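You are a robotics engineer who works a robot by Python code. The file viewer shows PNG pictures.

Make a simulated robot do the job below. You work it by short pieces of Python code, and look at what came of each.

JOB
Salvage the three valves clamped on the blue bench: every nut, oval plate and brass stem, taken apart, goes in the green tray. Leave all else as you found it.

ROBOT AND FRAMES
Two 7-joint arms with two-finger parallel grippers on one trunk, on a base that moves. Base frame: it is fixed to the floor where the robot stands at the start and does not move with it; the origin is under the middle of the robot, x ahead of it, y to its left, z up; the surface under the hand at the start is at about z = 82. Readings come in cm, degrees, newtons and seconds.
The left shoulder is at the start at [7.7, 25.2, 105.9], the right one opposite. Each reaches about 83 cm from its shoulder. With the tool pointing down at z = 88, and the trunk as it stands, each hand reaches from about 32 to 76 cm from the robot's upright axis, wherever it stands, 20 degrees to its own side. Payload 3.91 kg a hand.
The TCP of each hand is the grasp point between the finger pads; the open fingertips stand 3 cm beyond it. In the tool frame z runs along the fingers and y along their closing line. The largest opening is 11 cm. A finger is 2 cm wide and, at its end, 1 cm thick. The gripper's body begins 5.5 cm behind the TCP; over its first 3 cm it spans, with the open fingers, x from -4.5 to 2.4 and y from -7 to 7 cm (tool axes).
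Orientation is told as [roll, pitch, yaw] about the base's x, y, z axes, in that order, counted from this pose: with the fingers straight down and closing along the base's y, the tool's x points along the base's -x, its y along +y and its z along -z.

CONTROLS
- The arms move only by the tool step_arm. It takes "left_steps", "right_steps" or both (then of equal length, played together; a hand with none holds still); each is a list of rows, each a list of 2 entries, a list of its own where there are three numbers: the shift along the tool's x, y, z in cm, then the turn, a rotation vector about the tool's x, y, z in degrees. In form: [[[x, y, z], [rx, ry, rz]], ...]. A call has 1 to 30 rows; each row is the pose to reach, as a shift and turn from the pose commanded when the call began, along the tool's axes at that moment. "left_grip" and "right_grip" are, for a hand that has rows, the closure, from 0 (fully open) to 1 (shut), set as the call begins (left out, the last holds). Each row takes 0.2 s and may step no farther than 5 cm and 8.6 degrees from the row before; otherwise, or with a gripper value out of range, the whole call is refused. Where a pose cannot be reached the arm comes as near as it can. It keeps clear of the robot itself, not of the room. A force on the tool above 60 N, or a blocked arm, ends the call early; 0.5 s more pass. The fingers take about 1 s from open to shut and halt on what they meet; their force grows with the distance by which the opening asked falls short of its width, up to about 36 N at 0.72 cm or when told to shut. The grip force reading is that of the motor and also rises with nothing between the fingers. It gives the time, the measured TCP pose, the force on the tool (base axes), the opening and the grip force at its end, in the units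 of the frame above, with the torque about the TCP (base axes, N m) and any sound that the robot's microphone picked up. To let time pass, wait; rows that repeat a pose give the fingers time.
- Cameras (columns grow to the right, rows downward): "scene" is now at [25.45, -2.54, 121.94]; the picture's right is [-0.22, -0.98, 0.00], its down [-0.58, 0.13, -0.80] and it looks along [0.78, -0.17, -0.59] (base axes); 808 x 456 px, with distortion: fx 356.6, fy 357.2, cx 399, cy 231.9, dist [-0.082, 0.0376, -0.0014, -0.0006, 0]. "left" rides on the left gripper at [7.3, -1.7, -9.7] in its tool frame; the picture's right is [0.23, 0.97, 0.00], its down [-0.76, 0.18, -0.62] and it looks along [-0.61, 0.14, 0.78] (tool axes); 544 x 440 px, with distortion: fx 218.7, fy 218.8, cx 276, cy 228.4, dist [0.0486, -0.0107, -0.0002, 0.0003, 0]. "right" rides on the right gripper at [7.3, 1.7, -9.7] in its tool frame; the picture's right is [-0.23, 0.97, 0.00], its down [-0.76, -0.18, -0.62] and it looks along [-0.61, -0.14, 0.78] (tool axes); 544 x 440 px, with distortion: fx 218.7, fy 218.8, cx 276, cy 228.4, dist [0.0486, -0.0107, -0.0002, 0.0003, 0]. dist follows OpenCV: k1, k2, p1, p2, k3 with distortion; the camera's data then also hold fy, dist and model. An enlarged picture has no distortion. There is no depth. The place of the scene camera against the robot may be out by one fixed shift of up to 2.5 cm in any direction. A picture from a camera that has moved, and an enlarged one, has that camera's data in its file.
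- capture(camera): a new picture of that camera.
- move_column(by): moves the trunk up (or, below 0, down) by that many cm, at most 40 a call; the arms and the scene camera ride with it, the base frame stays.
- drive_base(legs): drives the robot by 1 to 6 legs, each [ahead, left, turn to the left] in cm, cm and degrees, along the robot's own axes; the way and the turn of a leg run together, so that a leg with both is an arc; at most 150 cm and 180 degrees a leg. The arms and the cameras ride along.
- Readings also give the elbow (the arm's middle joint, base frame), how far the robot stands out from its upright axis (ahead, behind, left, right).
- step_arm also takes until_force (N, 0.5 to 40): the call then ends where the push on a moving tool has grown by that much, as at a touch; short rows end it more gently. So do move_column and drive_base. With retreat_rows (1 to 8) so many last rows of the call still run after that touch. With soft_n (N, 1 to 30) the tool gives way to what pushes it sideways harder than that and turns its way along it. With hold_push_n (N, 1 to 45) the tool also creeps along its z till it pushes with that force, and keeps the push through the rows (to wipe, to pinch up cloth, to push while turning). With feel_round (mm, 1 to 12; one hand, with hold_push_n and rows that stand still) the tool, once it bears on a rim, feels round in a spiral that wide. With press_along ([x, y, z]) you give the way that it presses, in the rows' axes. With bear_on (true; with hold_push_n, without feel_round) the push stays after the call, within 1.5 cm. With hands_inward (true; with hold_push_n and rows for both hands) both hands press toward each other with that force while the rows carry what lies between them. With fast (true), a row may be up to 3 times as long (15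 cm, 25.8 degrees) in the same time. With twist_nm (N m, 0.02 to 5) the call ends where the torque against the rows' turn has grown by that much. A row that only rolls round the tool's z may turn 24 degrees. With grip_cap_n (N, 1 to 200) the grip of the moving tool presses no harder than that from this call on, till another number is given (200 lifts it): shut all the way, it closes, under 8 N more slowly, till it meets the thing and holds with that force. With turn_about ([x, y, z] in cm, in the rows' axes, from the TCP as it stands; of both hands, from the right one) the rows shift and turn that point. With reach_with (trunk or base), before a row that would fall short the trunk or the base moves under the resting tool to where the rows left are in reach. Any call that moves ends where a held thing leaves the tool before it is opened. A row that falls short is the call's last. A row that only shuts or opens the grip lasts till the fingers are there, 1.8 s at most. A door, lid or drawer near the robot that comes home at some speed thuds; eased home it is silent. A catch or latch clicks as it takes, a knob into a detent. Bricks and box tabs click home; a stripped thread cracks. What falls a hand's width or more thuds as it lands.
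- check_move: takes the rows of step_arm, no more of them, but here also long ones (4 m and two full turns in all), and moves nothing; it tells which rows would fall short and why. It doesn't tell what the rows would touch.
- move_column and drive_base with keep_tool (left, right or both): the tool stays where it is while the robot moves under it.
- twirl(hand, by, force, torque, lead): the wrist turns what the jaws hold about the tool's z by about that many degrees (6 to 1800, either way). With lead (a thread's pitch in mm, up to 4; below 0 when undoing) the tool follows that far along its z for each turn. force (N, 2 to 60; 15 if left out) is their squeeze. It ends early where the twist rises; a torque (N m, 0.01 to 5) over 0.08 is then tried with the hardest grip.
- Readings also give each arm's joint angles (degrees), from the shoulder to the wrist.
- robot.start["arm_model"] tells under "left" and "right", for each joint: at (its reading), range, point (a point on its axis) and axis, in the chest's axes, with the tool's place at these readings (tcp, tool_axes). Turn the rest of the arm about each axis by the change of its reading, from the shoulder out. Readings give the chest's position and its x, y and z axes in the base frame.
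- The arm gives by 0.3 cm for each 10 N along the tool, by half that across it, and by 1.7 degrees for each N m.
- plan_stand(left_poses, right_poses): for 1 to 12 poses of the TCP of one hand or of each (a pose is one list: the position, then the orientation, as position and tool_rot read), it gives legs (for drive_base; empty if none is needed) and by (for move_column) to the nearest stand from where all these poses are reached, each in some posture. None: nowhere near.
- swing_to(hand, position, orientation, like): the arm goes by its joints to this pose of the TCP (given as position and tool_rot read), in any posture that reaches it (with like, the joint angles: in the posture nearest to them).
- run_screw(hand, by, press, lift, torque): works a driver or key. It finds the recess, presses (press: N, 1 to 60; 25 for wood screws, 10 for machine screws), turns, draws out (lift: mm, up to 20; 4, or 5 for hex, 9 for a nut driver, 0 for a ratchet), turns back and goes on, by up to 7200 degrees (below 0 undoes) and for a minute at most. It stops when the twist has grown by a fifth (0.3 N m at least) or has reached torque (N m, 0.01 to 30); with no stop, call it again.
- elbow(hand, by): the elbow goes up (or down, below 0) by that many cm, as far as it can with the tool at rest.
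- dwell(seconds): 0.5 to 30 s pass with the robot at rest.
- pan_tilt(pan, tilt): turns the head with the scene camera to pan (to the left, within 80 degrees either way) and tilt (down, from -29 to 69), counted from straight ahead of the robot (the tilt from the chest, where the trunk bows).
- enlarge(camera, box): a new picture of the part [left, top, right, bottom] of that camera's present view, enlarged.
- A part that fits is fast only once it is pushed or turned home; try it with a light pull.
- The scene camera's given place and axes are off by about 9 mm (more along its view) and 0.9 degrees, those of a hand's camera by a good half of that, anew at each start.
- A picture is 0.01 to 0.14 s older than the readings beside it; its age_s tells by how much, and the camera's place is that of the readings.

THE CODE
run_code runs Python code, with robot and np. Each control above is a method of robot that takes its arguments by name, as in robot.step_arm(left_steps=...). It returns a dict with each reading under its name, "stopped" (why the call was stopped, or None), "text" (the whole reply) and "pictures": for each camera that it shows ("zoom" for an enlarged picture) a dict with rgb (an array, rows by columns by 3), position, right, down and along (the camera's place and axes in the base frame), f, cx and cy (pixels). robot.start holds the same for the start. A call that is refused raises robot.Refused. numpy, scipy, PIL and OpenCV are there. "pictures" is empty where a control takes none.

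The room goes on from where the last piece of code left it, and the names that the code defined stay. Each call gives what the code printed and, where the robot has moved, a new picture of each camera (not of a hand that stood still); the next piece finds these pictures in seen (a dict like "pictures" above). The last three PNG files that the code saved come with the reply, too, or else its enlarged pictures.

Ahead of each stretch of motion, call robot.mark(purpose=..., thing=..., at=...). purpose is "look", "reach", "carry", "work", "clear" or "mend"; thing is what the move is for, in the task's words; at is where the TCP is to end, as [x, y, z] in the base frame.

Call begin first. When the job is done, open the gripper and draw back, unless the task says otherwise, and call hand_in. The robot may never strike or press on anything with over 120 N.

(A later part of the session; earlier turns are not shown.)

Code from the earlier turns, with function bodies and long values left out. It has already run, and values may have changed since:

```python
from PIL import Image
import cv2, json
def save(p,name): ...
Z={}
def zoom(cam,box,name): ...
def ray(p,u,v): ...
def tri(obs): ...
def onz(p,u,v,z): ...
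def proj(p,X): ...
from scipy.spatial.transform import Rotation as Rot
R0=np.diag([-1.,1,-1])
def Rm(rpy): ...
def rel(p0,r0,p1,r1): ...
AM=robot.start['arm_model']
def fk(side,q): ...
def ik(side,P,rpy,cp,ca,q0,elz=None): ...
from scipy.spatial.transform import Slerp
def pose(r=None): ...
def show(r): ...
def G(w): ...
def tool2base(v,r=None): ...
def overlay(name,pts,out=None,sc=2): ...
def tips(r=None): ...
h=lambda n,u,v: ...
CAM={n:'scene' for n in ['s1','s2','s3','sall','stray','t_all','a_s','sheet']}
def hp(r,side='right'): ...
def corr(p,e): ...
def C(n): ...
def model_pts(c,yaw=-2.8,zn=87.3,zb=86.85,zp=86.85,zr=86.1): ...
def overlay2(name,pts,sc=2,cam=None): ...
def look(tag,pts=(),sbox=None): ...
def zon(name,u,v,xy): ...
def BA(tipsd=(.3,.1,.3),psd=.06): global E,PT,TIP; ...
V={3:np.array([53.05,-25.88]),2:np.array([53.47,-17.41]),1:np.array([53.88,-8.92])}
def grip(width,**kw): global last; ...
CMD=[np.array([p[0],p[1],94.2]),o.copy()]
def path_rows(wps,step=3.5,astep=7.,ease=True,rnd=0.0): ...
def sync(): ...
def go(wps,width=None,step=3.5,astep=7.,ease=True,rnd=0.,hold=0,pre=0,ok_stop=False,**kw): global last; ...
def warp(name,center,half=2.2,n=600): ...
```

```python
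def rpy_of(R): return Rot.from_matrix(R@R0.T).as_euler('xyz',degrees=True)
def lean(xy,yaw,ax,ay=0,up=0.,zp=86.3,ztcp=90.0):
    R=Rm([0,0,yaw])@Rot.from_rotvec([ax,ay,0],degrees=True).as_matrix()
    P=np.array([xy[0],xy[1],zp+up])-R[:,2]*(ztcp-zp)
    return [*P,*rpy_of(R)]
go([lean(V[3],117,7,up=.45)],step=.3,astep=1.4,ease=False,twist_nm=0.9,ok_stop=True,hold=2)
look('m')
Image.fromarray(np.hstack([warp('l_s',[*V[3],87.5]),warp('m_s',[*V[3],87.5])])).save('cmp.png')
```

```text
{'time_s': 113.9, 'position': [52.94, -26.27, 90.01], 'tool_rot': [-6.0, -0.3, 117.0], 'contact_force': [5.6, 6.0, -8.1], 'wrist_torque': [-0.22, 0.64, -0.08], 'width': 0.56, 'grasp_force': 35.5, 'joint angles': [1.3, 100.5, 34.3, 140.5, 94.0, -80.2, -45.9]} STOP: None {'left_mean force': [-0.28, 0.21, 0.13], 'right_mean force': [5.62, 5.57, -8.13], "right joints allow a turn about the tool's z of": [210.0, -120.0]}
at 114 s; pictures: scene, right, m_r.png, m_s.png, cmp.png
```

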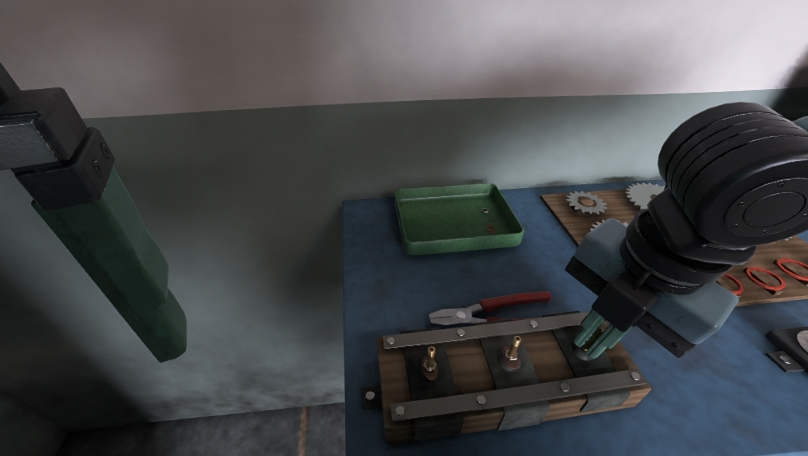

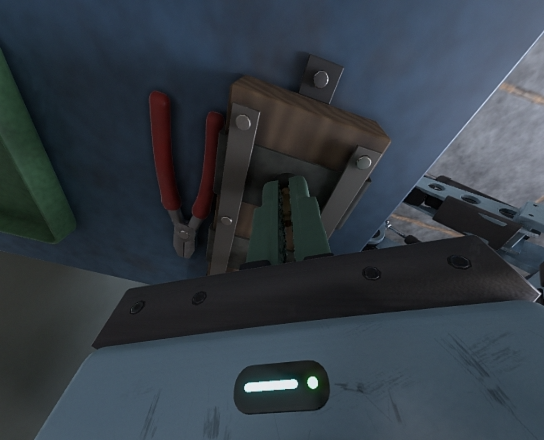

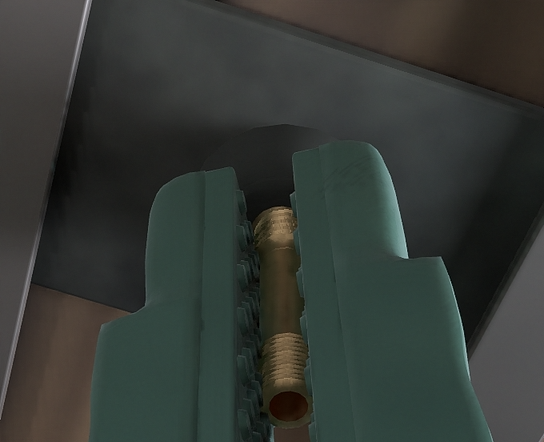

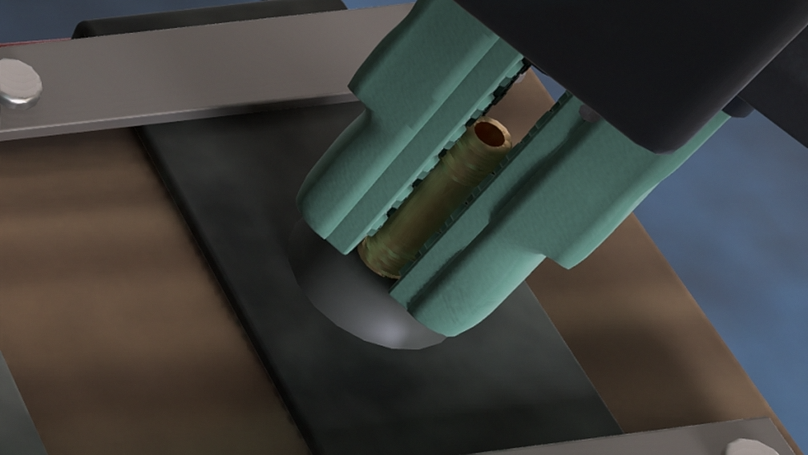

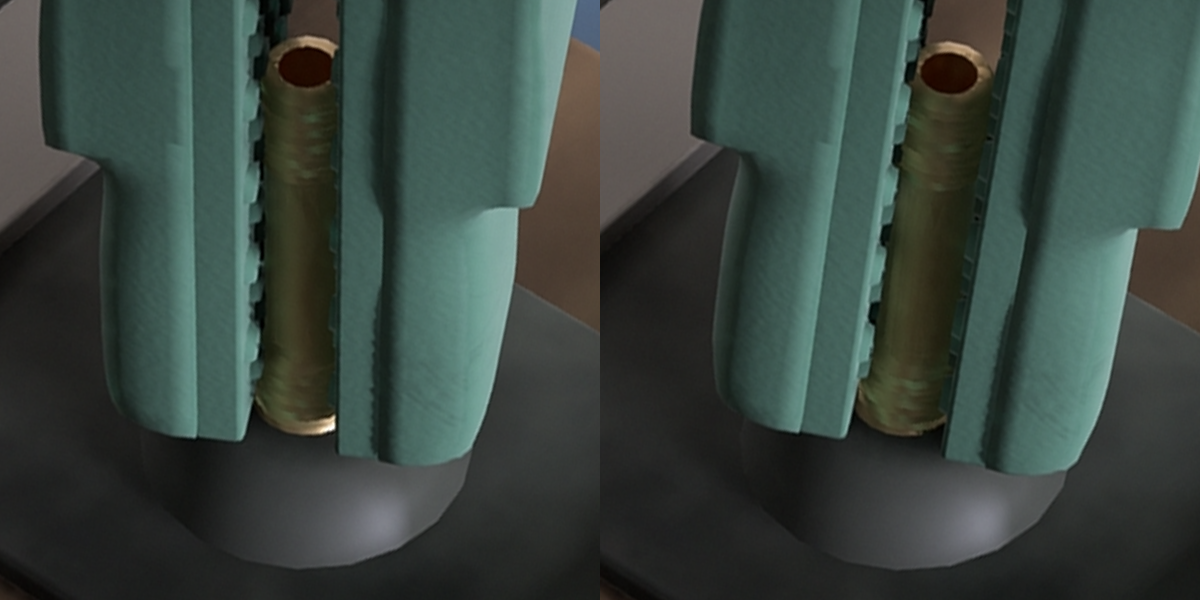

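```python
def mom(r,zp=86.65):
    F=np.array(r.get('right_mean force',r['right_contact_force']));T=np.array(r['right_wrist_torque'])
    return (T+np.cross([0,0,(r['right_position'][2]-zp)/100],F)).round(2)
for a in (-8,8,-8,7):
    r=go([lean(V[3],117,a,up=.55,zp=86.65)],step=.5,astep=4,ease=False,ok_stop=True,hold=2);print(a,mom(r),np.linalg.norm(mom(r)))
    if r['stopped'] or np.linalg.norm(mom(r))<.2: break
look('n')
Image.fromarray(np.hstack([warp('m_s',[*V[3],87.5]),warp('n_s',[*V[3],87.5])])).save('cmp.png')
```

```text
{'time_s': 115.2, 'position': [53.41, -25.93, 90.02], 'tool_rot': [6.3, -0.4, 117.2], 'contact_force': [-3.6, -0.6, -13.0], 'wrist_torque': [0.38, -0.8, -0.08], 'width': 0.58, 'grasp_force': 35.8, 'joint angles': [-5.6, 111.9, 37.1, 132.0, 105.4, -81.0, -49.3]} STOP: None {'left_mean force': [-0.28, -0.09, -0.31], 'right_mean force': [-2.82, -0.27, -12.14], "right joints allow a turn about the tool's z of": [240.0, -120.0]}
-8 [ 0.39 -0.9  -0.08] 0.9841239759298622
{'time_s': 116.7, 'position': [52.78, -26.19, 90.02], 'tool_rot': [-6.7, -0.4, 117.2], 'contact_force': [5.2, 7.1, -11.1], 'wrist_torque': [-0.24, 0.74, -0.11], 'width': 0.58, 'grasp_force': 35.8, 'joint angles': [0.7, 99.4, 35.4, 141.0, 93.2, -80.8, -45.9]} STOP: None {'left_mean force': [0.19, 0.02, 0.12], 'right_mean force': [6.17, 6.53, -11.4], "right joints allow a turn about the tool's z of": [210.0, -120.0]}
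8 [-0.46  0.95 -0.11] 1.0612257064357233
{'time_s': 118.2, 'position': [53.48, -26.1, 90.13], 'tool_rot': [6.4, -0.5, 117.1], 'contact_force': [-4.3, 1.9, -11.0], 'wrist_torque': [0.42, -0.78, -0.06], 'width': 0.58, 'grasp_force': 35.5, 'joint angles': [-4.7, 112.2, 35.9, 131.9, 105.9, -80.6, -49.5]} STOP: None {'left_mean force': [-0.12, -0.26, 0.13], 'right_mean force': [-3.11, 2.02, -10.22], "right joints allow a turn about the tool's z of": [240.0, -120.0]}
-8 [ 0.35 -0.89 -0.06] 0.9582275303913993
{'time_s': 119.5, 'position': [53.02, -26.13, 90.14], 'tool_rot': [-5.7, -0.3, 117.0], 'contact_force': [4.9, 3.9, -7.9], 'wrist_torque': [-0.26, 0.57, -0.06], 'width': 0.54, 'grasp_force': 36.4, 'joint angles': [1.5, 101.1, 34.2, 140.3, 94.4, -80.2, -45.8]} STOP: None {'left_mean force': [-0.46, -0.08, 0.2], 'right_mean force': [5.31, 3.5, -8.77], "right joints allow a turn about the tool's z of": [210.0, -120.0]}
7 [-0.38  0.76 -0.06] 0.8518215775618742
at 120 s; pictures: scene, n_r.png, n_s.png, cmp.png
```

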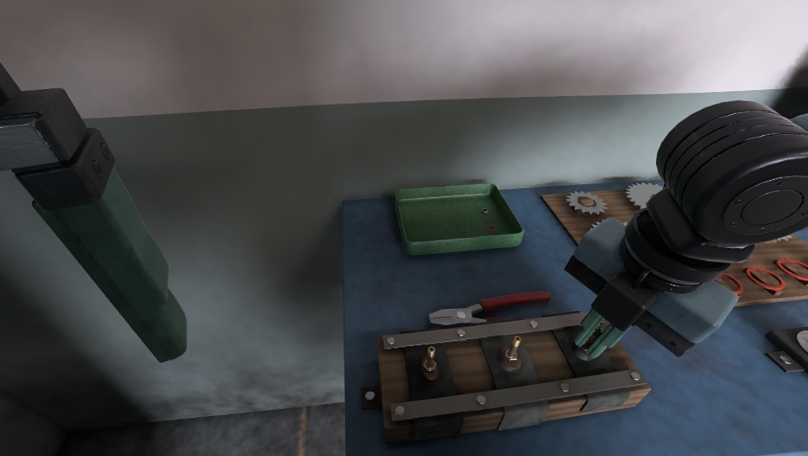

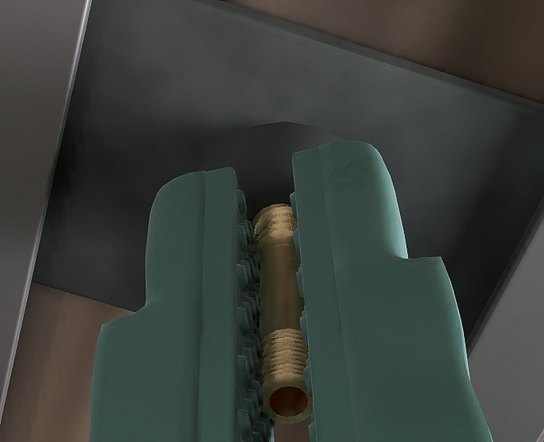

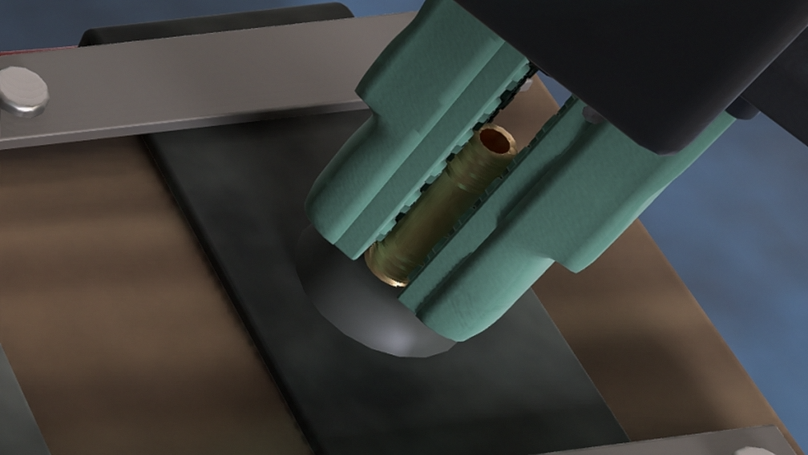

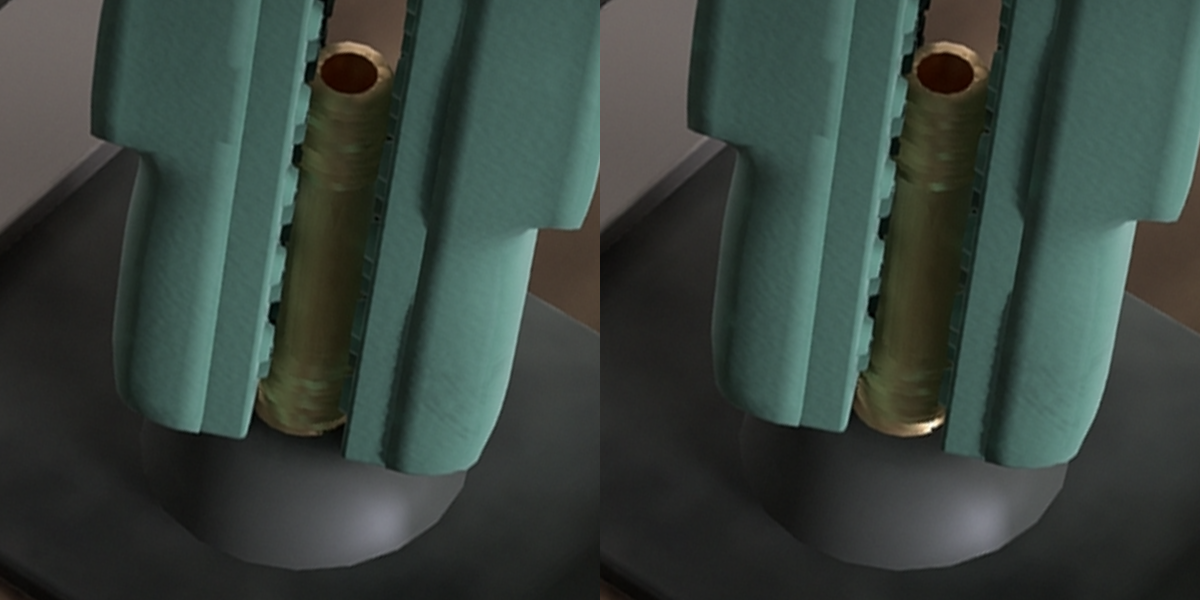

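```python
for a,up in ((-12,.8),(11,1.0),(-13,1.2),(0,1.4)):
    r=go([lean(V[3],117,a,up=up,zp=86.65)],step=.5,astep=4,ease=False,ok_stop=True,hold=2);print(a,mom(r),np.linalg.norm(mom(r)))
    if r['stopped'] or abs(r['right_contact_force'][2])<2.5: break
look('o')
Image.fromarray(np.hstack([warp('l_s',[*V[3],87.5]),warp('o_s',[*V[3],87.5])])).save('cmp.png')
```

```text
{'time_s': 121.0, 'position': [53.62, -25.86, 90.11], 'tool_rot': [9.9, -0.2, 117.0], 'contact_force': [-1.9, -1.6, -18.4], 'wrist_torque': [0.44, -0.97, -0.05], 'width': 0.72, 'grasp_force': 35.7, 'joint angles': [-5.4, 115.7, 35.3, 129.7, 109.2, -80.9, -50.6]} STOP: None {'left_mean force': [-0.11, 0.26, -0.38], 'right_mean force': [-2.03, -1.46, -17.32], "right joints allow a turn about the tool's z of": [240.0, -120.0]}
-12 [ 0.49 -1.04 -0.05] 1.1507388930595854
{'time_s': 122.9, 'position': [52.83, -26.3, 90.36], 'tool_rot': [-9.4, -0.3, 117.0], 'contact_force': [8.8, 6.7, -19.0], 'wrist_torque': [-0.44, 0.75, -0.12], 'width': 0.63, 'grasp_force': 36.3, 'joint angles': [5.0, 97.0, 32.4, 142.8, 91.1, -80.9, -45.4]} STOP: None {'left_mean force': [0.14, -0.29, -0.58], 'right_mean force': [7.3, 6.24, -20.11], "right joints allow a turn about the tool's z of": [210.0, -120.0]}
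11 [-0.67  1.02 -0.12] 1.2262544597268545
{'time_s': 124.6, 'position': [53.68, -25.82, 90.46], 'tool_rot': [11.3, -0.2, 117.4], 'contact_force': [-2.8, -1.5, -18.5], 'wrist_torque': [0.37, -0.93, -0.08], 'width': 0.7, 'grasp_force': 36.4, 'joint angles': [-4.5, 117.3, 34.1, 128.7, 111.1, -80.9, -51.8]} STOP: None {'left_mean force': [0.35, -0.38, 0.23], 'right_mean force': [-2.38, -2.11, -18.73], "right joints allow a turn about the tool's z of": [240.0, -120.0]}
-13 [ 0.45 -1.02 -0.08] 1.1177208953938367
{'time_s': 125.9, 'position': [53.16, -26.23, 90.62], 'tool_rot': [0.1, 0.1, 117.1], 'contact_force': [0.6, 1.9, -23.2], 'wrist_torque': [-0.02, -0.11, -0.09], 'width': 0.49, 'grasp_force': 36.1, 'joint angles': [2.1, 108.1, 32.2, 136.5, 101.3, -79.3, -47.5]} STOP: None {'left_mean force': [-0.19, 0.01, -0.33], 'right_mean force': [0.74, 1.96, -22.59], "right joints allow a turn about the tool's z of": [240.0, -120.0]}
0 [-0.1  -0.08 -0.09] 0.15652475842498528
at 126 s; pictures: scene, right, o_r.png, o_s.png, cmp.png
```

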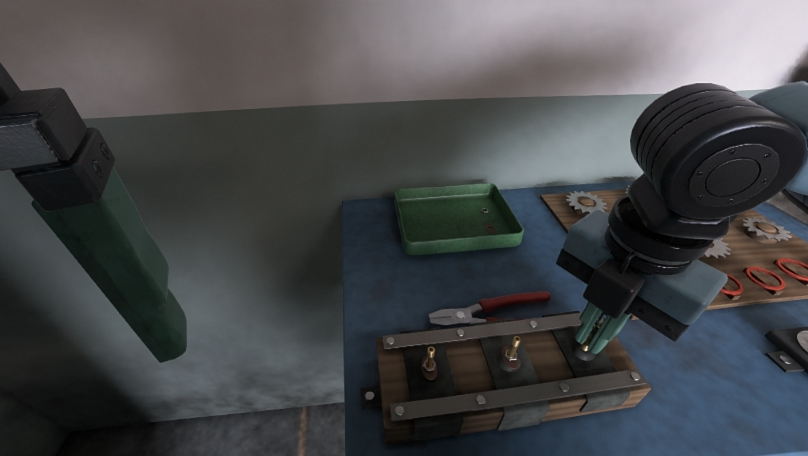

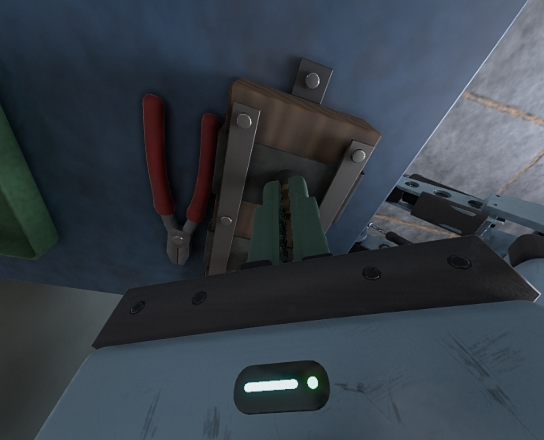

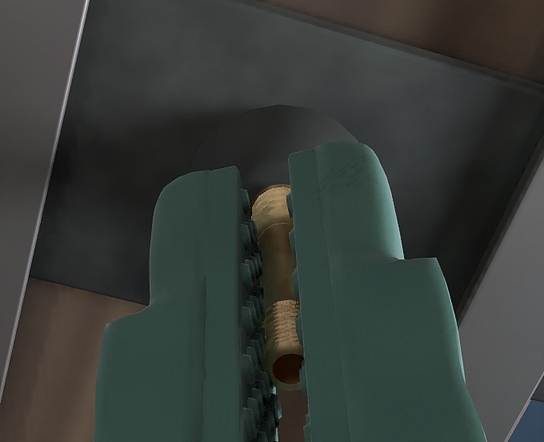

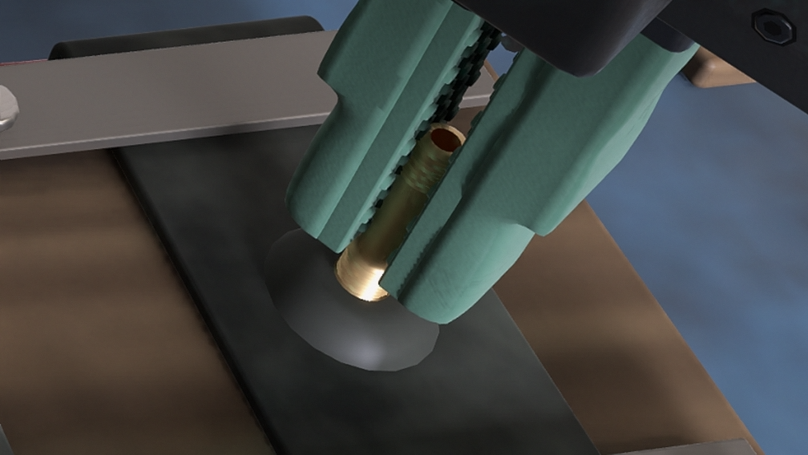

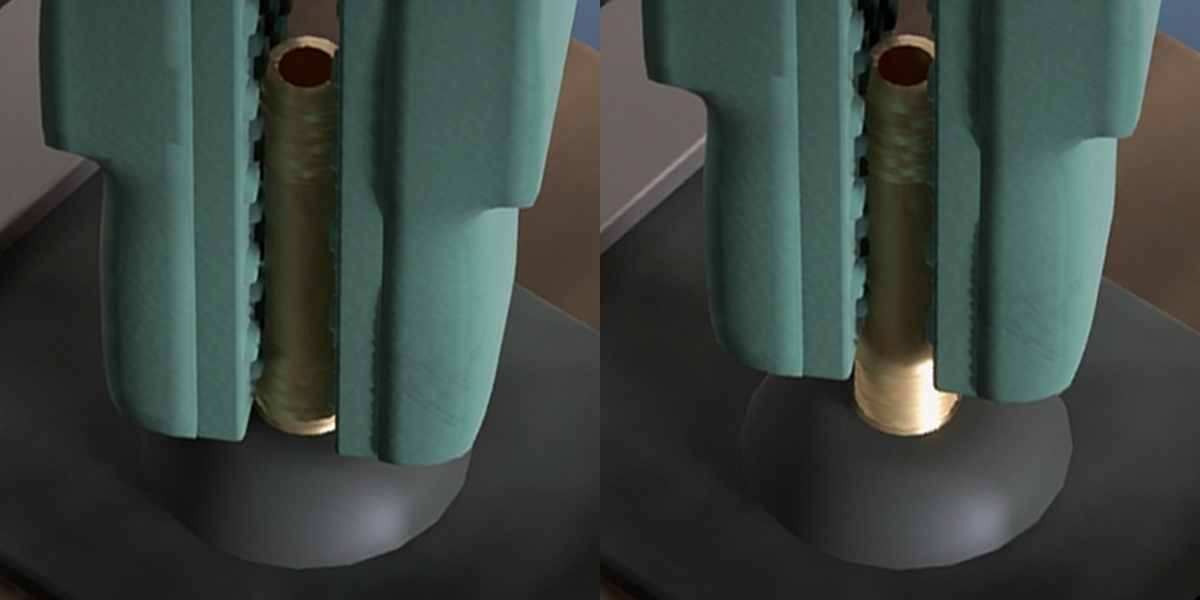

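```python
for up in (1.75,2.1,2.45):
    r=go([lean(V[3],117,0,up=up,zp=86.65)],step=.5,ease=False,ok_stop=True)
    if r['stopped'] or abs(r['right_contact_force'][2])<2.5: break
look('p')
Image.fromarray(np.hstack([warp('l_s',[*V[3],87.5]),warp('p_s',[*V[3],87.5])])).save('cmp.png')
```

```text
{'time_s': 126.4, 'position': [53.18, -26.14, 91.01], 'tool_rot': [0.0, 0.0, 117.1], 'contact_force': [2.2, 1.4, -23.5], 'wrist_torque': [0.0, -0.1, -0.08], 'width': 0.45, 'grasp_force': 35.5, 'joint angles': [2.6, 108.0, 32.5, 136.4, 101.9, -79.7, -47.7]} STOP: None {"right joints allow a turn about the tool's z of": [240.0, -120.0]}
{'time_s': 127.0, 'position': [53.23, -26.02, 91.37], 'tool_rot': [0.0, 0.0, 117.1], 'contact_force': [1.3, 1.8, -23.5], 'wrist_torque': [0.01, -0.08, 0.01], 'width': 0.44, 'grasp_force': 35.9, 'joint angles': [3.0, 108.0, 32.7, 136.3, 102.4, -80.1, -47.8]} STOP: None {"right joints allow a turn about the tool's z of": [240.0, -120.0]}
{'time_s': 127.7, 'position': [53.25, -26.18, 92.49], 'tool_rot': [-0.1, 0.0, 117.1], 'contact_force': [1.2, 0.4, -21.7], 'wrist_torque': [0.0, -0.08, -0.06], 'width': 0.51, 'grasp_force': 35.2, 'joint angles': [4.6, 108.0, 33.4, 136.1, 104.0, -81.5, -48.0]} STOP: None {"right joints allow a turn about the tool's z of": [240.0, -120.0]}
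at 128 s; pictures: scene, right, p_r.png, p_s.png, cmp.png
```

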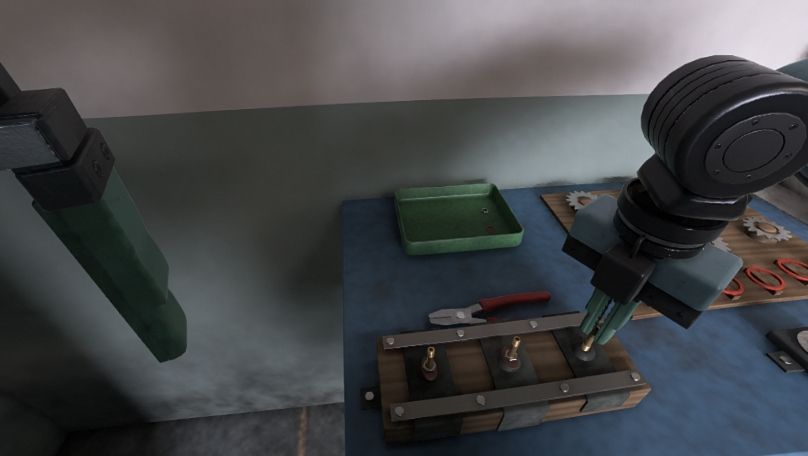

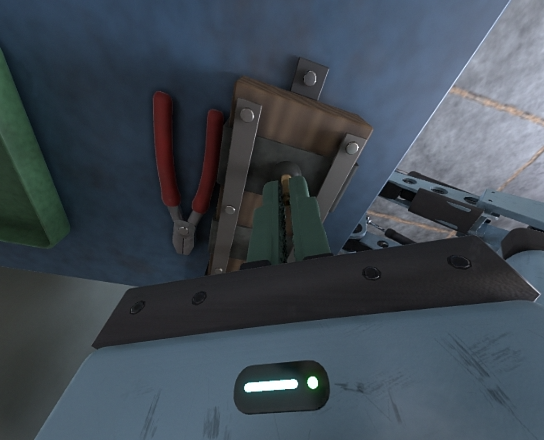

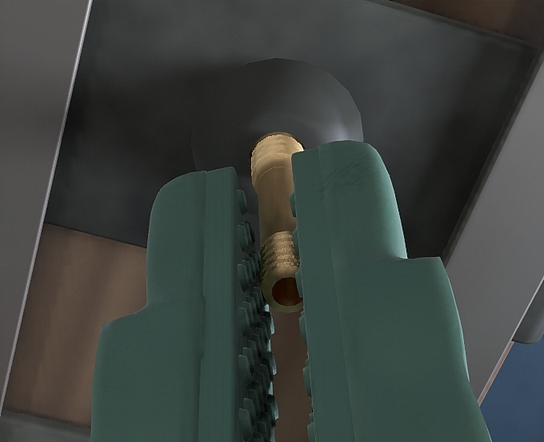

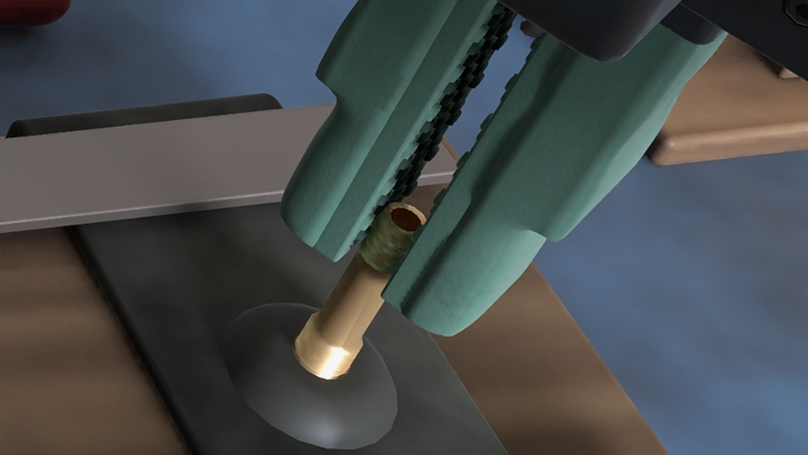

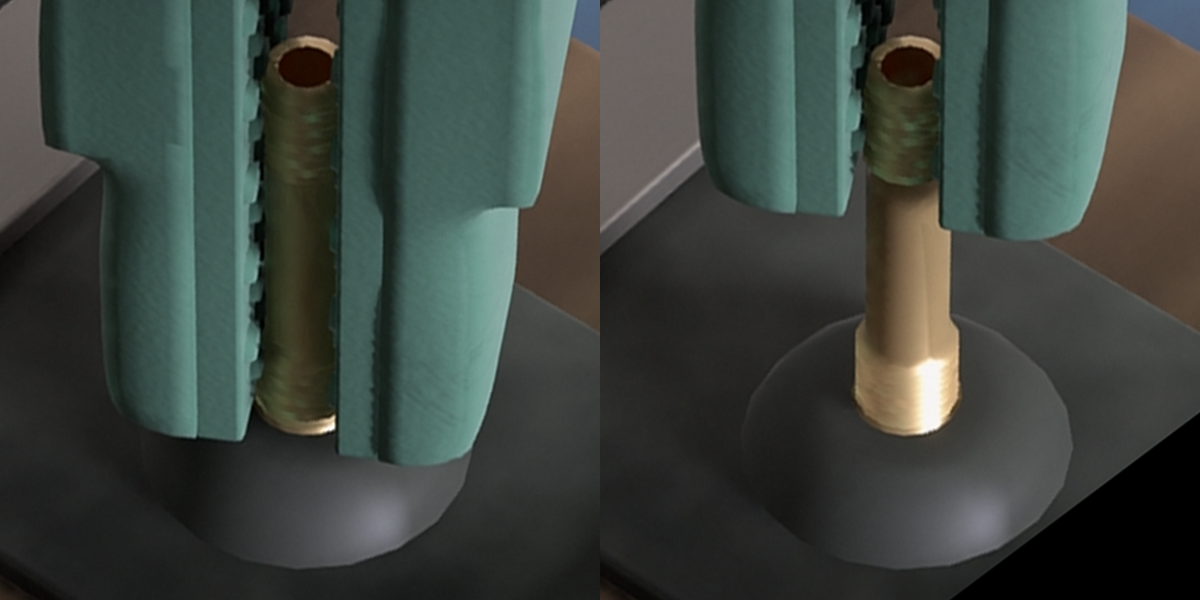

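```python
robot.mark(purpose='mend',thing='brass stem of the right valve',at=[53.1,-25.9,90.0])
go([[*V[3],92.1,0,0,117]],width=1.5,ease=False,hold=1)
go([[*V[3],89.95,0,0,117]],step=.8)
grip(0)
robot.mark(purpose='work',thing='brass stem of the right valve',at=[53.7,-25.6,91.5])
go([lean(V[3],117,-13,up=.3,zp=86.65)],step=.5,astep=4,ease=False,ok_stop=True)
for a,up in ((-14,.8),(-15,1.2),(-16,1.6),(-17,2.0)):
    r=go([lean(V[3],117,a,up=up,zp=86.65)],step=.6,ease=False,ok_stop=True);print(mom(r))
    if r['stopped'] or abs(r['right_contact_force'][2])<2.5: break
look('q')
Image.fromarray(np.hstack([warp('l_s',[*V[3],87.5]),warp('q_s',[*V[3],87.5])])).save('cmp.png')
```

```text
{'time_s': 128.3, 'position': [53.27, -26.19, 92.12], 'tool_rot': [-0.2, 0.0, 117.1], 'contact_force': [0.8, -0.1, 0.2], 'wrist_torque': [0.0, -0.01, 0.02], 'width': 1.47, 'grasp_force': 0.2, 'joint angles': [4.1, 108.0, 33.0, 136.1, 103.4, -80.9, -48.0]} STOP: None {"right joints allow a turn about the tool's z of": [240.0, -120.0]}
{'time_s': 129.8, 'position': [53.24, -26.05, 89.93], 'tool_rot': [-0.1, 0.0, 117.1], 'contact_force': [0.3, 0.3, -0.3], 'wrist_torque': [0.0, 0.01, 0.01], 'width': 1.47, 'grasp_force': 0.1, 'joint angles': [0.1, 107.4, 32.9, 136.6, 99.7, -78.9, -47.2]} STOP: None {"right joints allow a turn about the tool's z of": [220.0, -120.0]}
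{'time_s': 130.5, 'position': [53.28, -26.03, 89.92], 'tool_rot': [-0.2, 0.0, 117.0], 'contact_force': [0.4, 0.4, -0.5], 'wrist_torque': [0.01, -0.01, -0.02], 'width': 0.54, 'grasp_force': 36.2, 'joint angles': [0.1, 107.5, 32.9, 136.6, 99.6, -78.8, -47.1]} STOP: None {'left_mean force': [0.23, 0.36, 0.08], 'right_mean force': [0.51, 0.39, -0.01], "right joints allow a turn about the tool's z of": [220.0, -120.0]}
{'time_s': 131.7, 'position': [53.73, -25.94, 90.01], 'tool_rot': [10.7, -0.2, 117.0], 'contact_force': [-5.2, -2.6, -8.7], 'wrist_torque': [0.51, -1.13, -0.01], 'width': 0.69, 'grasp_force': 36.4, 'joint angles': [-5.1, 116.7, 34.1, 129.1, 109.9, -80.2, -51.2]} STOP: None {"right joints allow a turn about the tool's z of": [240.0, -120.0]}
{'time_s': 132.4, 'position': [53.6, -25.83, 90.03], 'tool_rot': [12.1, -0.2, 116.9], 'contact_force': [-2.4, -2.1, -17.9], 'wrist_torque': [0.47, -1.08, -0.03], 'width': 0.82, 'grasp_force': 35.8, 'joint angles': [-5.6, 117.7, 34.3, 128.3, 111.2, -80.8, -51.5]} STOP: None {"right joints allow a turn about the tool's z of": [240.0, -120.0]}
[ 0.54 -1.16 -0.03]
{'time_s': 133.1, 'position': [53.71, -25.81, 90.42], 'tool_rot': [13.3, -0.3, 117.2], 'contact_force': [-1.2, -2.1, -18.5], 'wrist_torque': [0.37, -0.93, -0.04], 'width': 0.82, 'grasp_force': 35.6, 'joint angles': [-5.5, 118.4, 34.6, 127.5, 112.7, -81.7, -52.3]} STOP: None {"right joints allow a turn about the tool's z of": [240.0, -120.0]}
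[ 0.45 -0.98 -0.04]
{'time_s': 133.7, 'position': [53.82, -25.81, 91.03], 'tool_rot': [14.3, -0.3, 117.2], 'contact_force': [-0.8, -1.3, -15.3], 'wrist_torque': [0.34, -0.77, -0.06], 'width': 0.85, 'grasp_force': 35.4, 'joint angles': [-5.5, 119.1, 35.0, 126.6, 114.2, -82.7, -52.7]} STOP: None {"right joints allow a turn about the tool's z of": [240.0, -120.0]}
[ 0.4  -0.81 -0.06]
{'time_s': 134.1, 'position': [53.81, -25.68, 91.47], 'tool_rot': [15.9, -0.3, 117.0], 'contact_force': [-1.9, -0.1, -14.0], 'wrist_torque': [0.3, -0.63, -0.07], 'width': 0.81, 'grasp_force': 35.7, 'joint angles': [-5.7, 120.1, 35.4, 125.4, 115.8, -83.8, -53.4]} STOP: None {"right joints allow a turn about the tool's z of": [240.0, -120.0]}
[ 0.3  -0.72 -0.07]
at 134 s; pictures: scene, right, q_r.png, q_s.png, cmp.png
```

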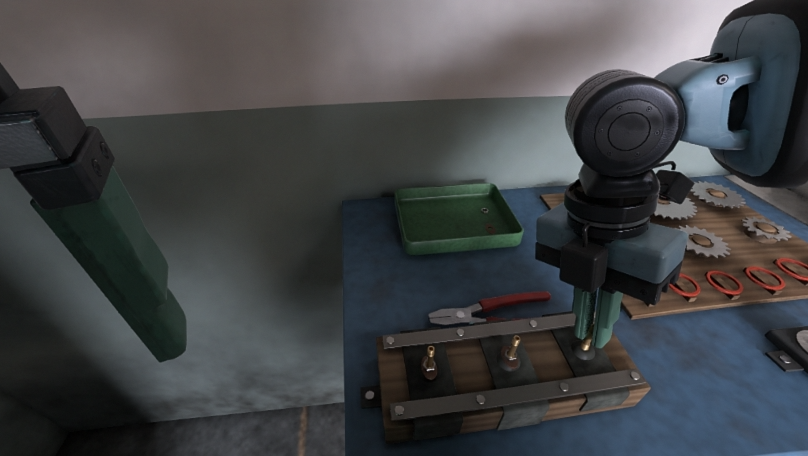

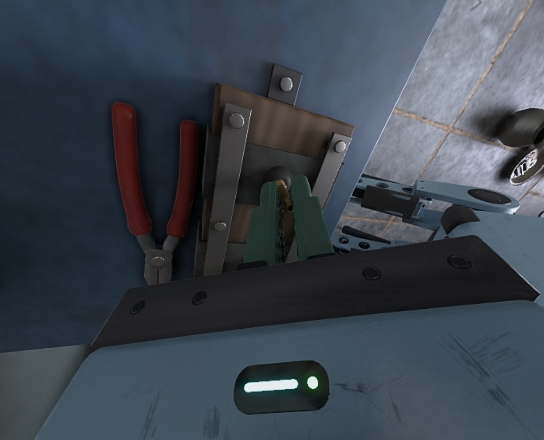

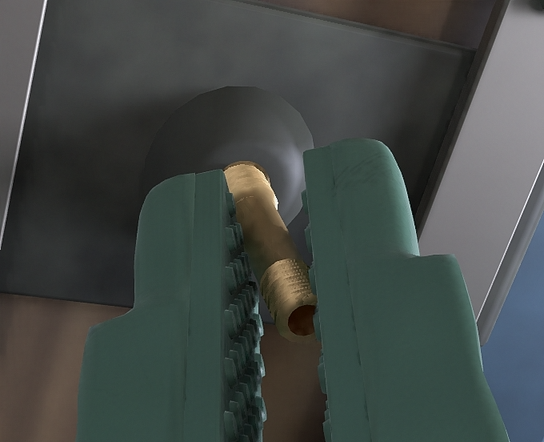

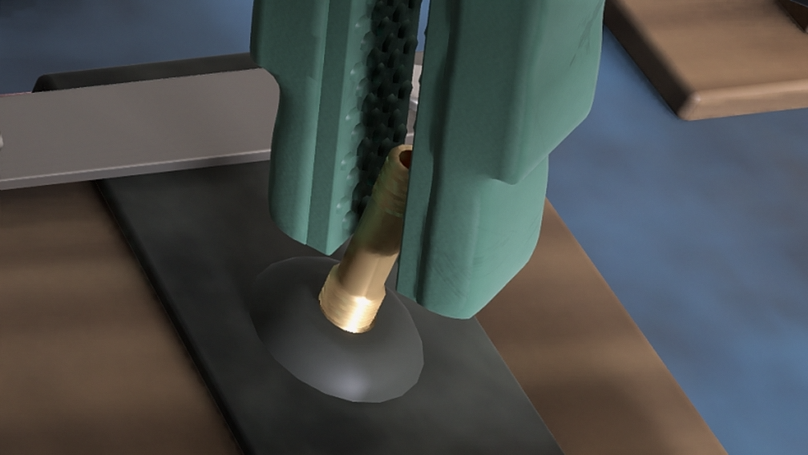

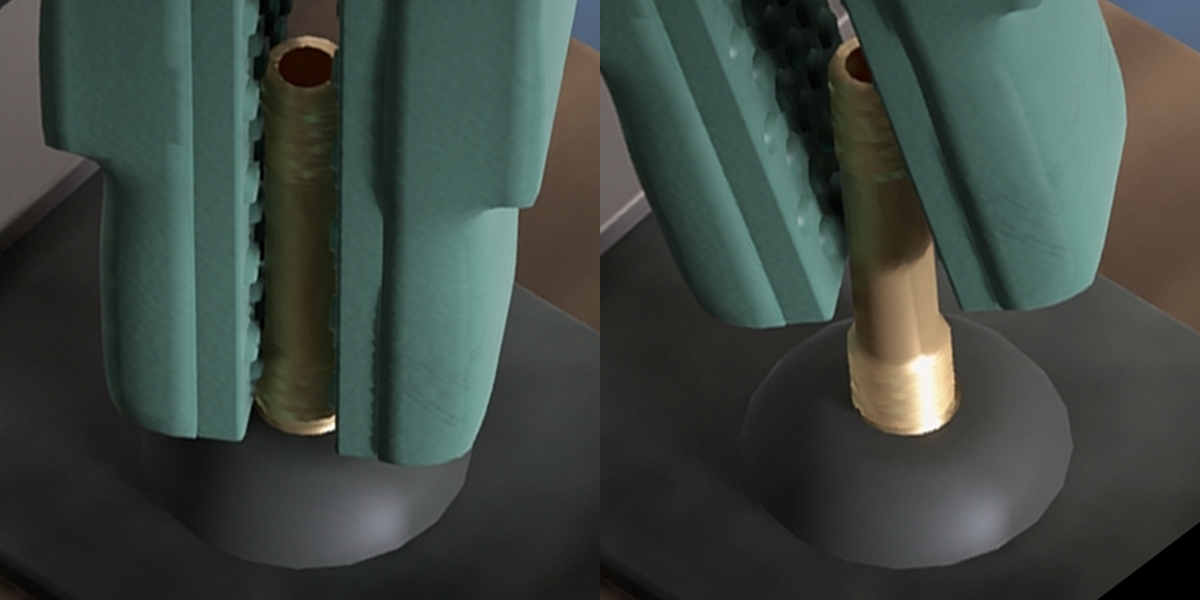

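```python
robot.mark(purpose='mend',thing='brass stem of the right valve',at=[53.1,-25.9,90.0])
go([[*V[3],91.2,0,0,117],[*V[3],89.95,0,0,117]],width=1.5,step=.8,astep=5,pre=1)
grip(0)
robot.mark(purpose='work',thing='brass stem of the right valve',at=[53.1,-25.9,98.0])
last=robot.step_arm(right_steps=[[[0,0,-.5],[0,0,0]],[[0,0,-8],[0,0,0]],[[0,0,-8],[0,0,0]]],fast=True);show(last);print(last['text'][-300:])
CMD[0]=CMD[0]+[0,0,8]
if last['stopped']: sync()
look('r')
```

```text
{'time_s': 137.1, 'position': [53.06, -26.05, 89.98], 'tool_rot': [0.0, -0.2, 117.4], 'contact_force': [0.9, 0.0, 0.0], 'wrist_torque': [0.0, 0.04, 0.05], 'width': 1.5, 'grasp_force': 0.1, 'joint angles': [1.0, 107.8, 31.9, 136.7, 100.1, -78.3, -47.5]} STOP: None {"right joints allow a turn about the tool's z of": [220.0, -120.0]}
{'time_s': 137.7, 'position': [53.25, -25.99, 90.0], 'tool_rot': [-0.1, -0.2, 117.4], 'contact_force': [1.2, 1.3, 0.3], 'wrist_torque': [0.0, -0.02, 0.0], 'width': 0.56, 'grasp_force': 36.6, 'joint angles': [1.0, 107.9, 31.9, 136.6, 100.0, -78.2, -47.5]} STOP: None {'left_mean force': [-0.26, -0.16, -0.21], 'right_mean force': [1.71, 1.65, 0.02], "right joints allow a turn about the tool's z of": [220.0, -120.0]}
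{'time_s': 138.6, 'position': [53.23, -26.15, 90.93], 'tool_rot': [-0.1, -0.3, 116.9], 'contact_force': [4.1, 0.8, -2.2], 'wrist_torque': [-0.03, -0.2, -0.06], 'width': 0.45, 'grasp_force': 36.0, 'joint angles': [2.6, 107.9, 32.3, 136.4, 101.6, -79.5, -47.7]} STOP: stopped in row 3 (right hand): the force on the tool passed its limit at 95 N (the readings are from after the stop); the commanded pose is now the measured one {"right joints allow a turn about the tool's z of": [240.0, -120.0], 'stops so far': '1, the hardest at 95 N', 'stopped in row 3 (right hand)': 'the force on the tool passed its limit at 95 N (the readings are from after the stop); the commanded pose is now the measured one'}
59, 0.2151, -0.5367], [-0.2548, 0.967, 0.0002], [0.519, 0.1366, 0.8438]]
head pan, tilt: [-24.3, 39.9]
stops so far: 1, the hardest at 95 N
stopped in row 3 (right hand): the force on the tool passed its limit at 95 N (the readings are from after the stop); the commanded pose is now the measured one
at 139 s; hardest force stop 95 N; pictures: scene, right, r_r.png, r_s.png
```

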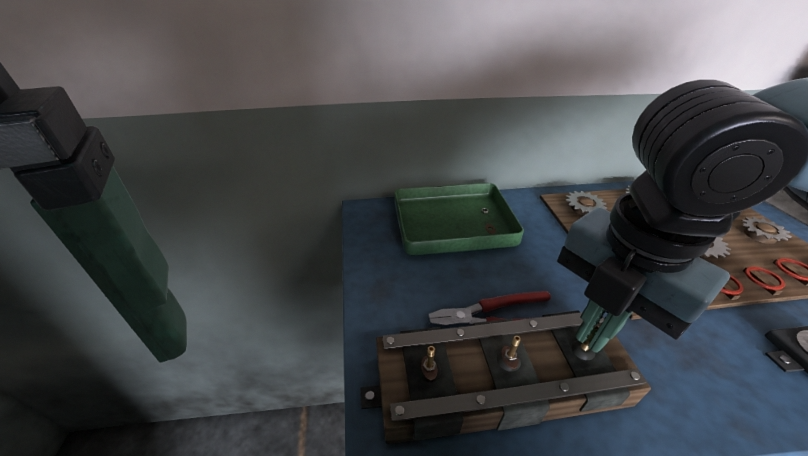

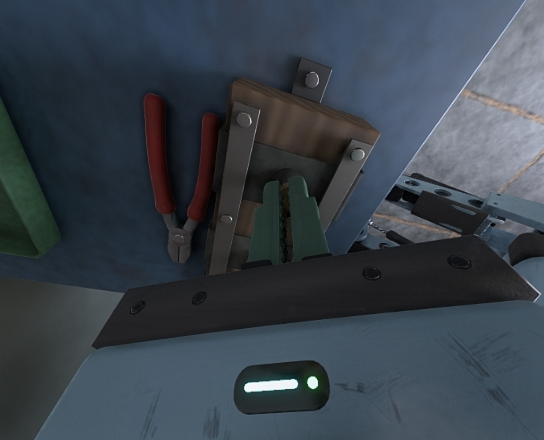

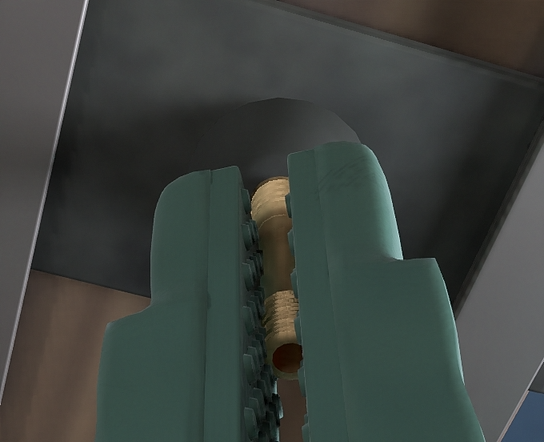

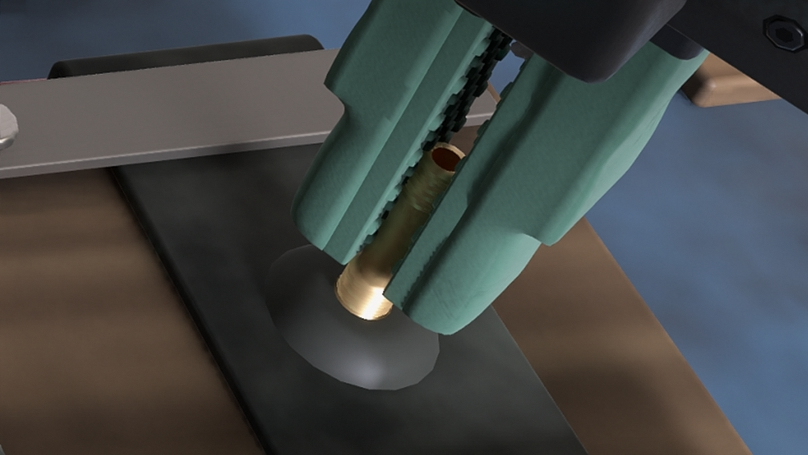

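```python
V[3]=np.array([53.13,-25.93])
def twoposes(xy,yaw,phi=25,zl=87.85,zr=89.3,s=.25,backL=0,backR=0):
    oL=[0,90-phi,yaw];oR=[0,-phi,yaw]
    PL=np.array([*xy,zl])-(3.08-s+backL)*Rm(oL)[:,2];PR=np.array([*xy,zr])-(3.08+backR)*Rm(oR)[:,2]
    return [*PL,*oL],[*PR,*oR]
cp=np.array(last['chest position']);ca=np.array(last['chest axes']).T
rng=np.random.default_rng(0)
for yaw in (115,130,145):
  for k in (3,1):
    L,R=twoposes(V[k],yaw);print(yaw,k,np.round(L,2),np.round(R,2))
    print('  R',*ik('right',np.array(R[:3]),R[3:],cp,ca,np.array(last['right_joint angles'],float)))
    sols={}
    for t in range(8):
        q0=np.array(last['left_joint angles'],float) if t==0 else np.array([rng.uniform(*x) for x in AM['left']['range']])
        q,e,el=ik('left',np.array(L[:3]),L[3:],cp,ca,q0)
        if e<.2: sols[tuple((q/10).round())]=(q,el)
    for q,el in sols.values(): print('  L',q,el)
pl,ol=np.array(last['left_position']),np.array(last['left_tool_rot'])
for yaw in (130,145):
    L,R=twoposes(V[3],yaw);Lp,_=twoposes(V[3],yaw,backL=8)
    print(robot.check_move(left_steps=[rel(pl,ol,Lp[:3],Lp[3:]),rel(pl,ol,L[:3],L[3:])],right_steps=[rel(*CMD,R[:3],R[3:])]*2)['text'])
```

```text
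115 3 [ 52.05 -23.61  89.05   0.    65.   115.  ] [ 53.68 -27.11  92.09   0.   -25.   115.  ]
  R [ 31.  99.   3. 126. 121. -76. -68.] 0.0 [ 35. -56. 111.]
  L [  95.  -10.  -84.   97. -147.   44.   33.] [41. 22. 91.]
  L [ 112.  -11.  -98.   97.   29.  -35. -121.] [ 44.  23. 100.]
115 1 [ 52.8   -6.6   89.05   0.    65.   115.  ] [ 54.43 -10.1   92.09   0.   -25.   115.  ]
  R [-26. 123.  59. 125. 119. -59. -44.] 0.0 [ 48. -46. 115.]
  L [  84.   15.  -69.  118. -132.   48.   11.] [35. 36. 87.]
  L [ 55.  -5. -41. 118.  42. -76. 161.] [27. 23. 77.]
130 3 [ 51.48 -23.97  89.05   0.    65.   130.  ] [ 53.97 -26.93  92.09   0.   -25.   130.  ]
  R [ 10. 102.  22. 122. 124. -79. -83.] 0.0 [ 38. -55. 112.]
  L [ 103.  -15.  -93.  100. -164.   57.   65.] [43. 20. 95.]
  L [ 103.  -15.  -93.  100.   16.  -57. -115.] [43. 20. 96.]
130 1 [ 52.23  -6.96  89.05   0.    65.   130.  ] [ 54.72  -9.92  92.09   0.   -25.   130.  ]
  R [-30. 126.  62. 120. 124. -65. -61.] 0.0 [ 50. -45. 115.]
  L [  80.   11.  -71.  123. -156.   61.   32.] [34. 34. 84.]
145 3 [ 51.03 -24.46  89.05   0.    65.   145.  ] [ 54.2  -26.68  92.09   0.   -25.   145.  ]
  R [ -0. 107.  30. 120. 126. -82. -97.] 0.0 [ 40. -54. 114.]
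145 1 [ 51.78  -7.45  89.05   0.    65.   145.  ] [ 54.95  -9.67  92.09   0.   -25.   145.  ]
  R [-32. 130.  65. 116. 127. -71. -76.] 0.0 [ 51. -43. 115.]
  L [ 34. -20. -48. 125.  -5. -76. 171.] [18. 11. 76.]
  L [ 103.    8.  -93.  125.   10.  -72. -106.] [41. 33. 95.]
every row is in reach
left hand would fall short: row 1, 2 (row 1: the arm would meet the robot's body; short by 6.1 cm and 23.0 degrees; no clear posture reaches the last pose from here; it does with the base -7.1 cm ahead and -7.1 to the left; it does with the tool turned by [-10.0, -6.0, -10.0] degrees about the base axes; with reach_with the robot looks for a place from which the rows are in reach)
at 139 s; pictures: scene
```

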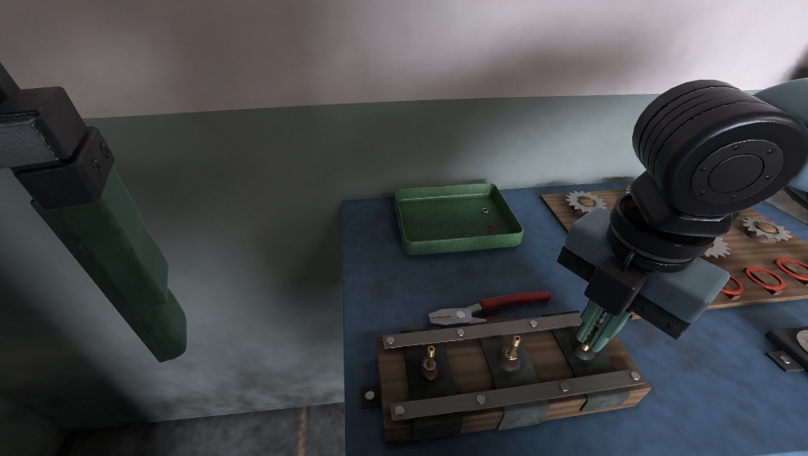

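```python
CML=[np.array(last['left_position'],float),np.array(last['left_tool_rot'],float)]
def rows_n(cm,wps,n,ease=True,rnd=0.,step=3.5,astep=7.):
    p0,r0=cm
    Ps=np.array([p0]+[w[:3] for w in wps],float);Rs=Rot.from_matrix([Rm(r0)]+[Rm(w[3:]) for w in wps]);L=[0]
    for i in range(1,len(Ps)):
        L.append(L[-1]+max(np.linalg.norm(Ps[i]-Ps[i-1])/step,np.degrees((Rs[i-1].inv()*Rs[i]).magnitude())/astep,1e-3))
    L=np.array(L);T=L[-1];w=np.ones(n)
    if ease and n>3: w[0]=.45;w[-1]=.3;w[-2]=.75
    s=np.minimum(np.cumsum(w)/w.sum()*T,T);sl=Slerp(L,Rs);A=Rm(r0);rows=[]
    for si in s:
        hh=min(rnd,si,T-si)
        P=np.mean([[np.interp(si+d,L,Ps[:,k]) for k in range(3)] for d in np.linspace(-hh,hh,7)],0)
        rows.append([list(map(float,A.T@(P-p0))),list(map(float,Rot.from_matrix(A.T@sl(si).as_matrix()).as_rotvec(degrees=True)))])
    return rows
def showL(r): print('  L',{k.replace('left_',''):np.array(r[k]).tolist() for k in ['left_position','left_tool_rot','left_contact_force','left_wrist_torque','left_width','left_grasp_force','left_joint angles','left_elbow']})
def go2(wl,wr,n,widthL=None,widthR=None,ease=True,rnd=0.,pre=0,hold=0,dry=False,ok_stop=False,**kw):
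    global last
    a={}
    for side,cm,w in (('left',CML,wl),('right',CMD,wr)):
        if w is not None:
            rows=[[[0,0,0],[0,0,0]]]*pre+rows_n(cm,w,n,ease,rnd);a[side+'_steps']=rows+[rows[-1]]*hold
    t=robot.check_move(**a)['text']
    if dry: print(t);return
    if 'every row is in reach' not in t: raise Exception(t)
    if widthL is not None: kw['left_grip']=G(widthL)
    if widthR is not None: kw['right_grip']=G(widthR)
    last=robot.step_arm(**a,**kw);show(last);showL(last)
    for side,cm,w in (('left',CML,wl),('right',CMD,wr)):
        if w is not None:
            cm[:]=[np.array(last[side+'_position'],float),np.array(last[side+'_tool_rot'],float)] if last['stopped'] else [np.array(w[-1][:3],float),np.array(w[-1][3:],float)]
    if last['stopped'] and not ok_stop: raise Exception('stopped: '+last['stopped'])
    return last
L,R=twoposes(V[3],130);Lp,_=twoposes(V[3],130,backL=4);Lq,_=twoposes(V[3],130,backL=13,zl=90)
print(np.round(Lq,1),np.round(Lp,1))
go2([Lq,Lp],[R],25,rnd=1.5,pre=1,dry=True)
robot.mark(purpose='reach',thing='brass stem of the right valve',at=list(map(float,L[:3])))
go2([Lq,Lp],[R],25,widthL=1.8,widthR=1.6,rnd=1.5,pre=1)
def look2(tag):
    zoom('right',[230,130,350,230],tag+'_r');CAM[tag+'_r']='right'
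    zoom('left',[205,125,325,225],tag+'_l');CAM[tag+'_l']='left'
look2('s')
```

```text
[ 43.9 -14.9  96.7   0.   65.  130. ] [ 49.2 -21.2  90.7   0.   65.  130. ]
every row is in reach
{'time_s': 146.1, 'position': [53.88, -26.76, 92.16], 'tool_rot': [0.5, -25.2, 130.0], 'contact_force': [-0.5, -0.5, -0.7], 'wrist_torque': [0.01, 0.02, -0.02], 'width': 1.63, 'grasp_force': 0.0, 'joint angles': [0.7, 99.6, 33.5, 122.5, 122.6, -82.4, -80.2]} STOP: None {"left joints allow a turn about the tool's z of": [50.0, -110.0], "right joints allow a turn about the tool's z of": [290.0, -90.0], 'stops so far': '1, the hardest at 95 N'}
  L {'position': [48.9, -21.03, 90.72], 'tool_rot': [0.1, 65.0, 130.0], 'contact_force': [0.4, 0.4, 0.1], 'wrist_torque': [-0.01, -0.02, 0.0], 'width': 1.75, 'grasp_force': 0.1, 'joint angles': [103.4, -10.5, -91.5, 109.9, -163.3, 62.6, 65.3], 'elbow': [42.86, 22.64, 95.38]}
at 146 s; pictures: scene, right, left, s_r.png, s_l.png
```

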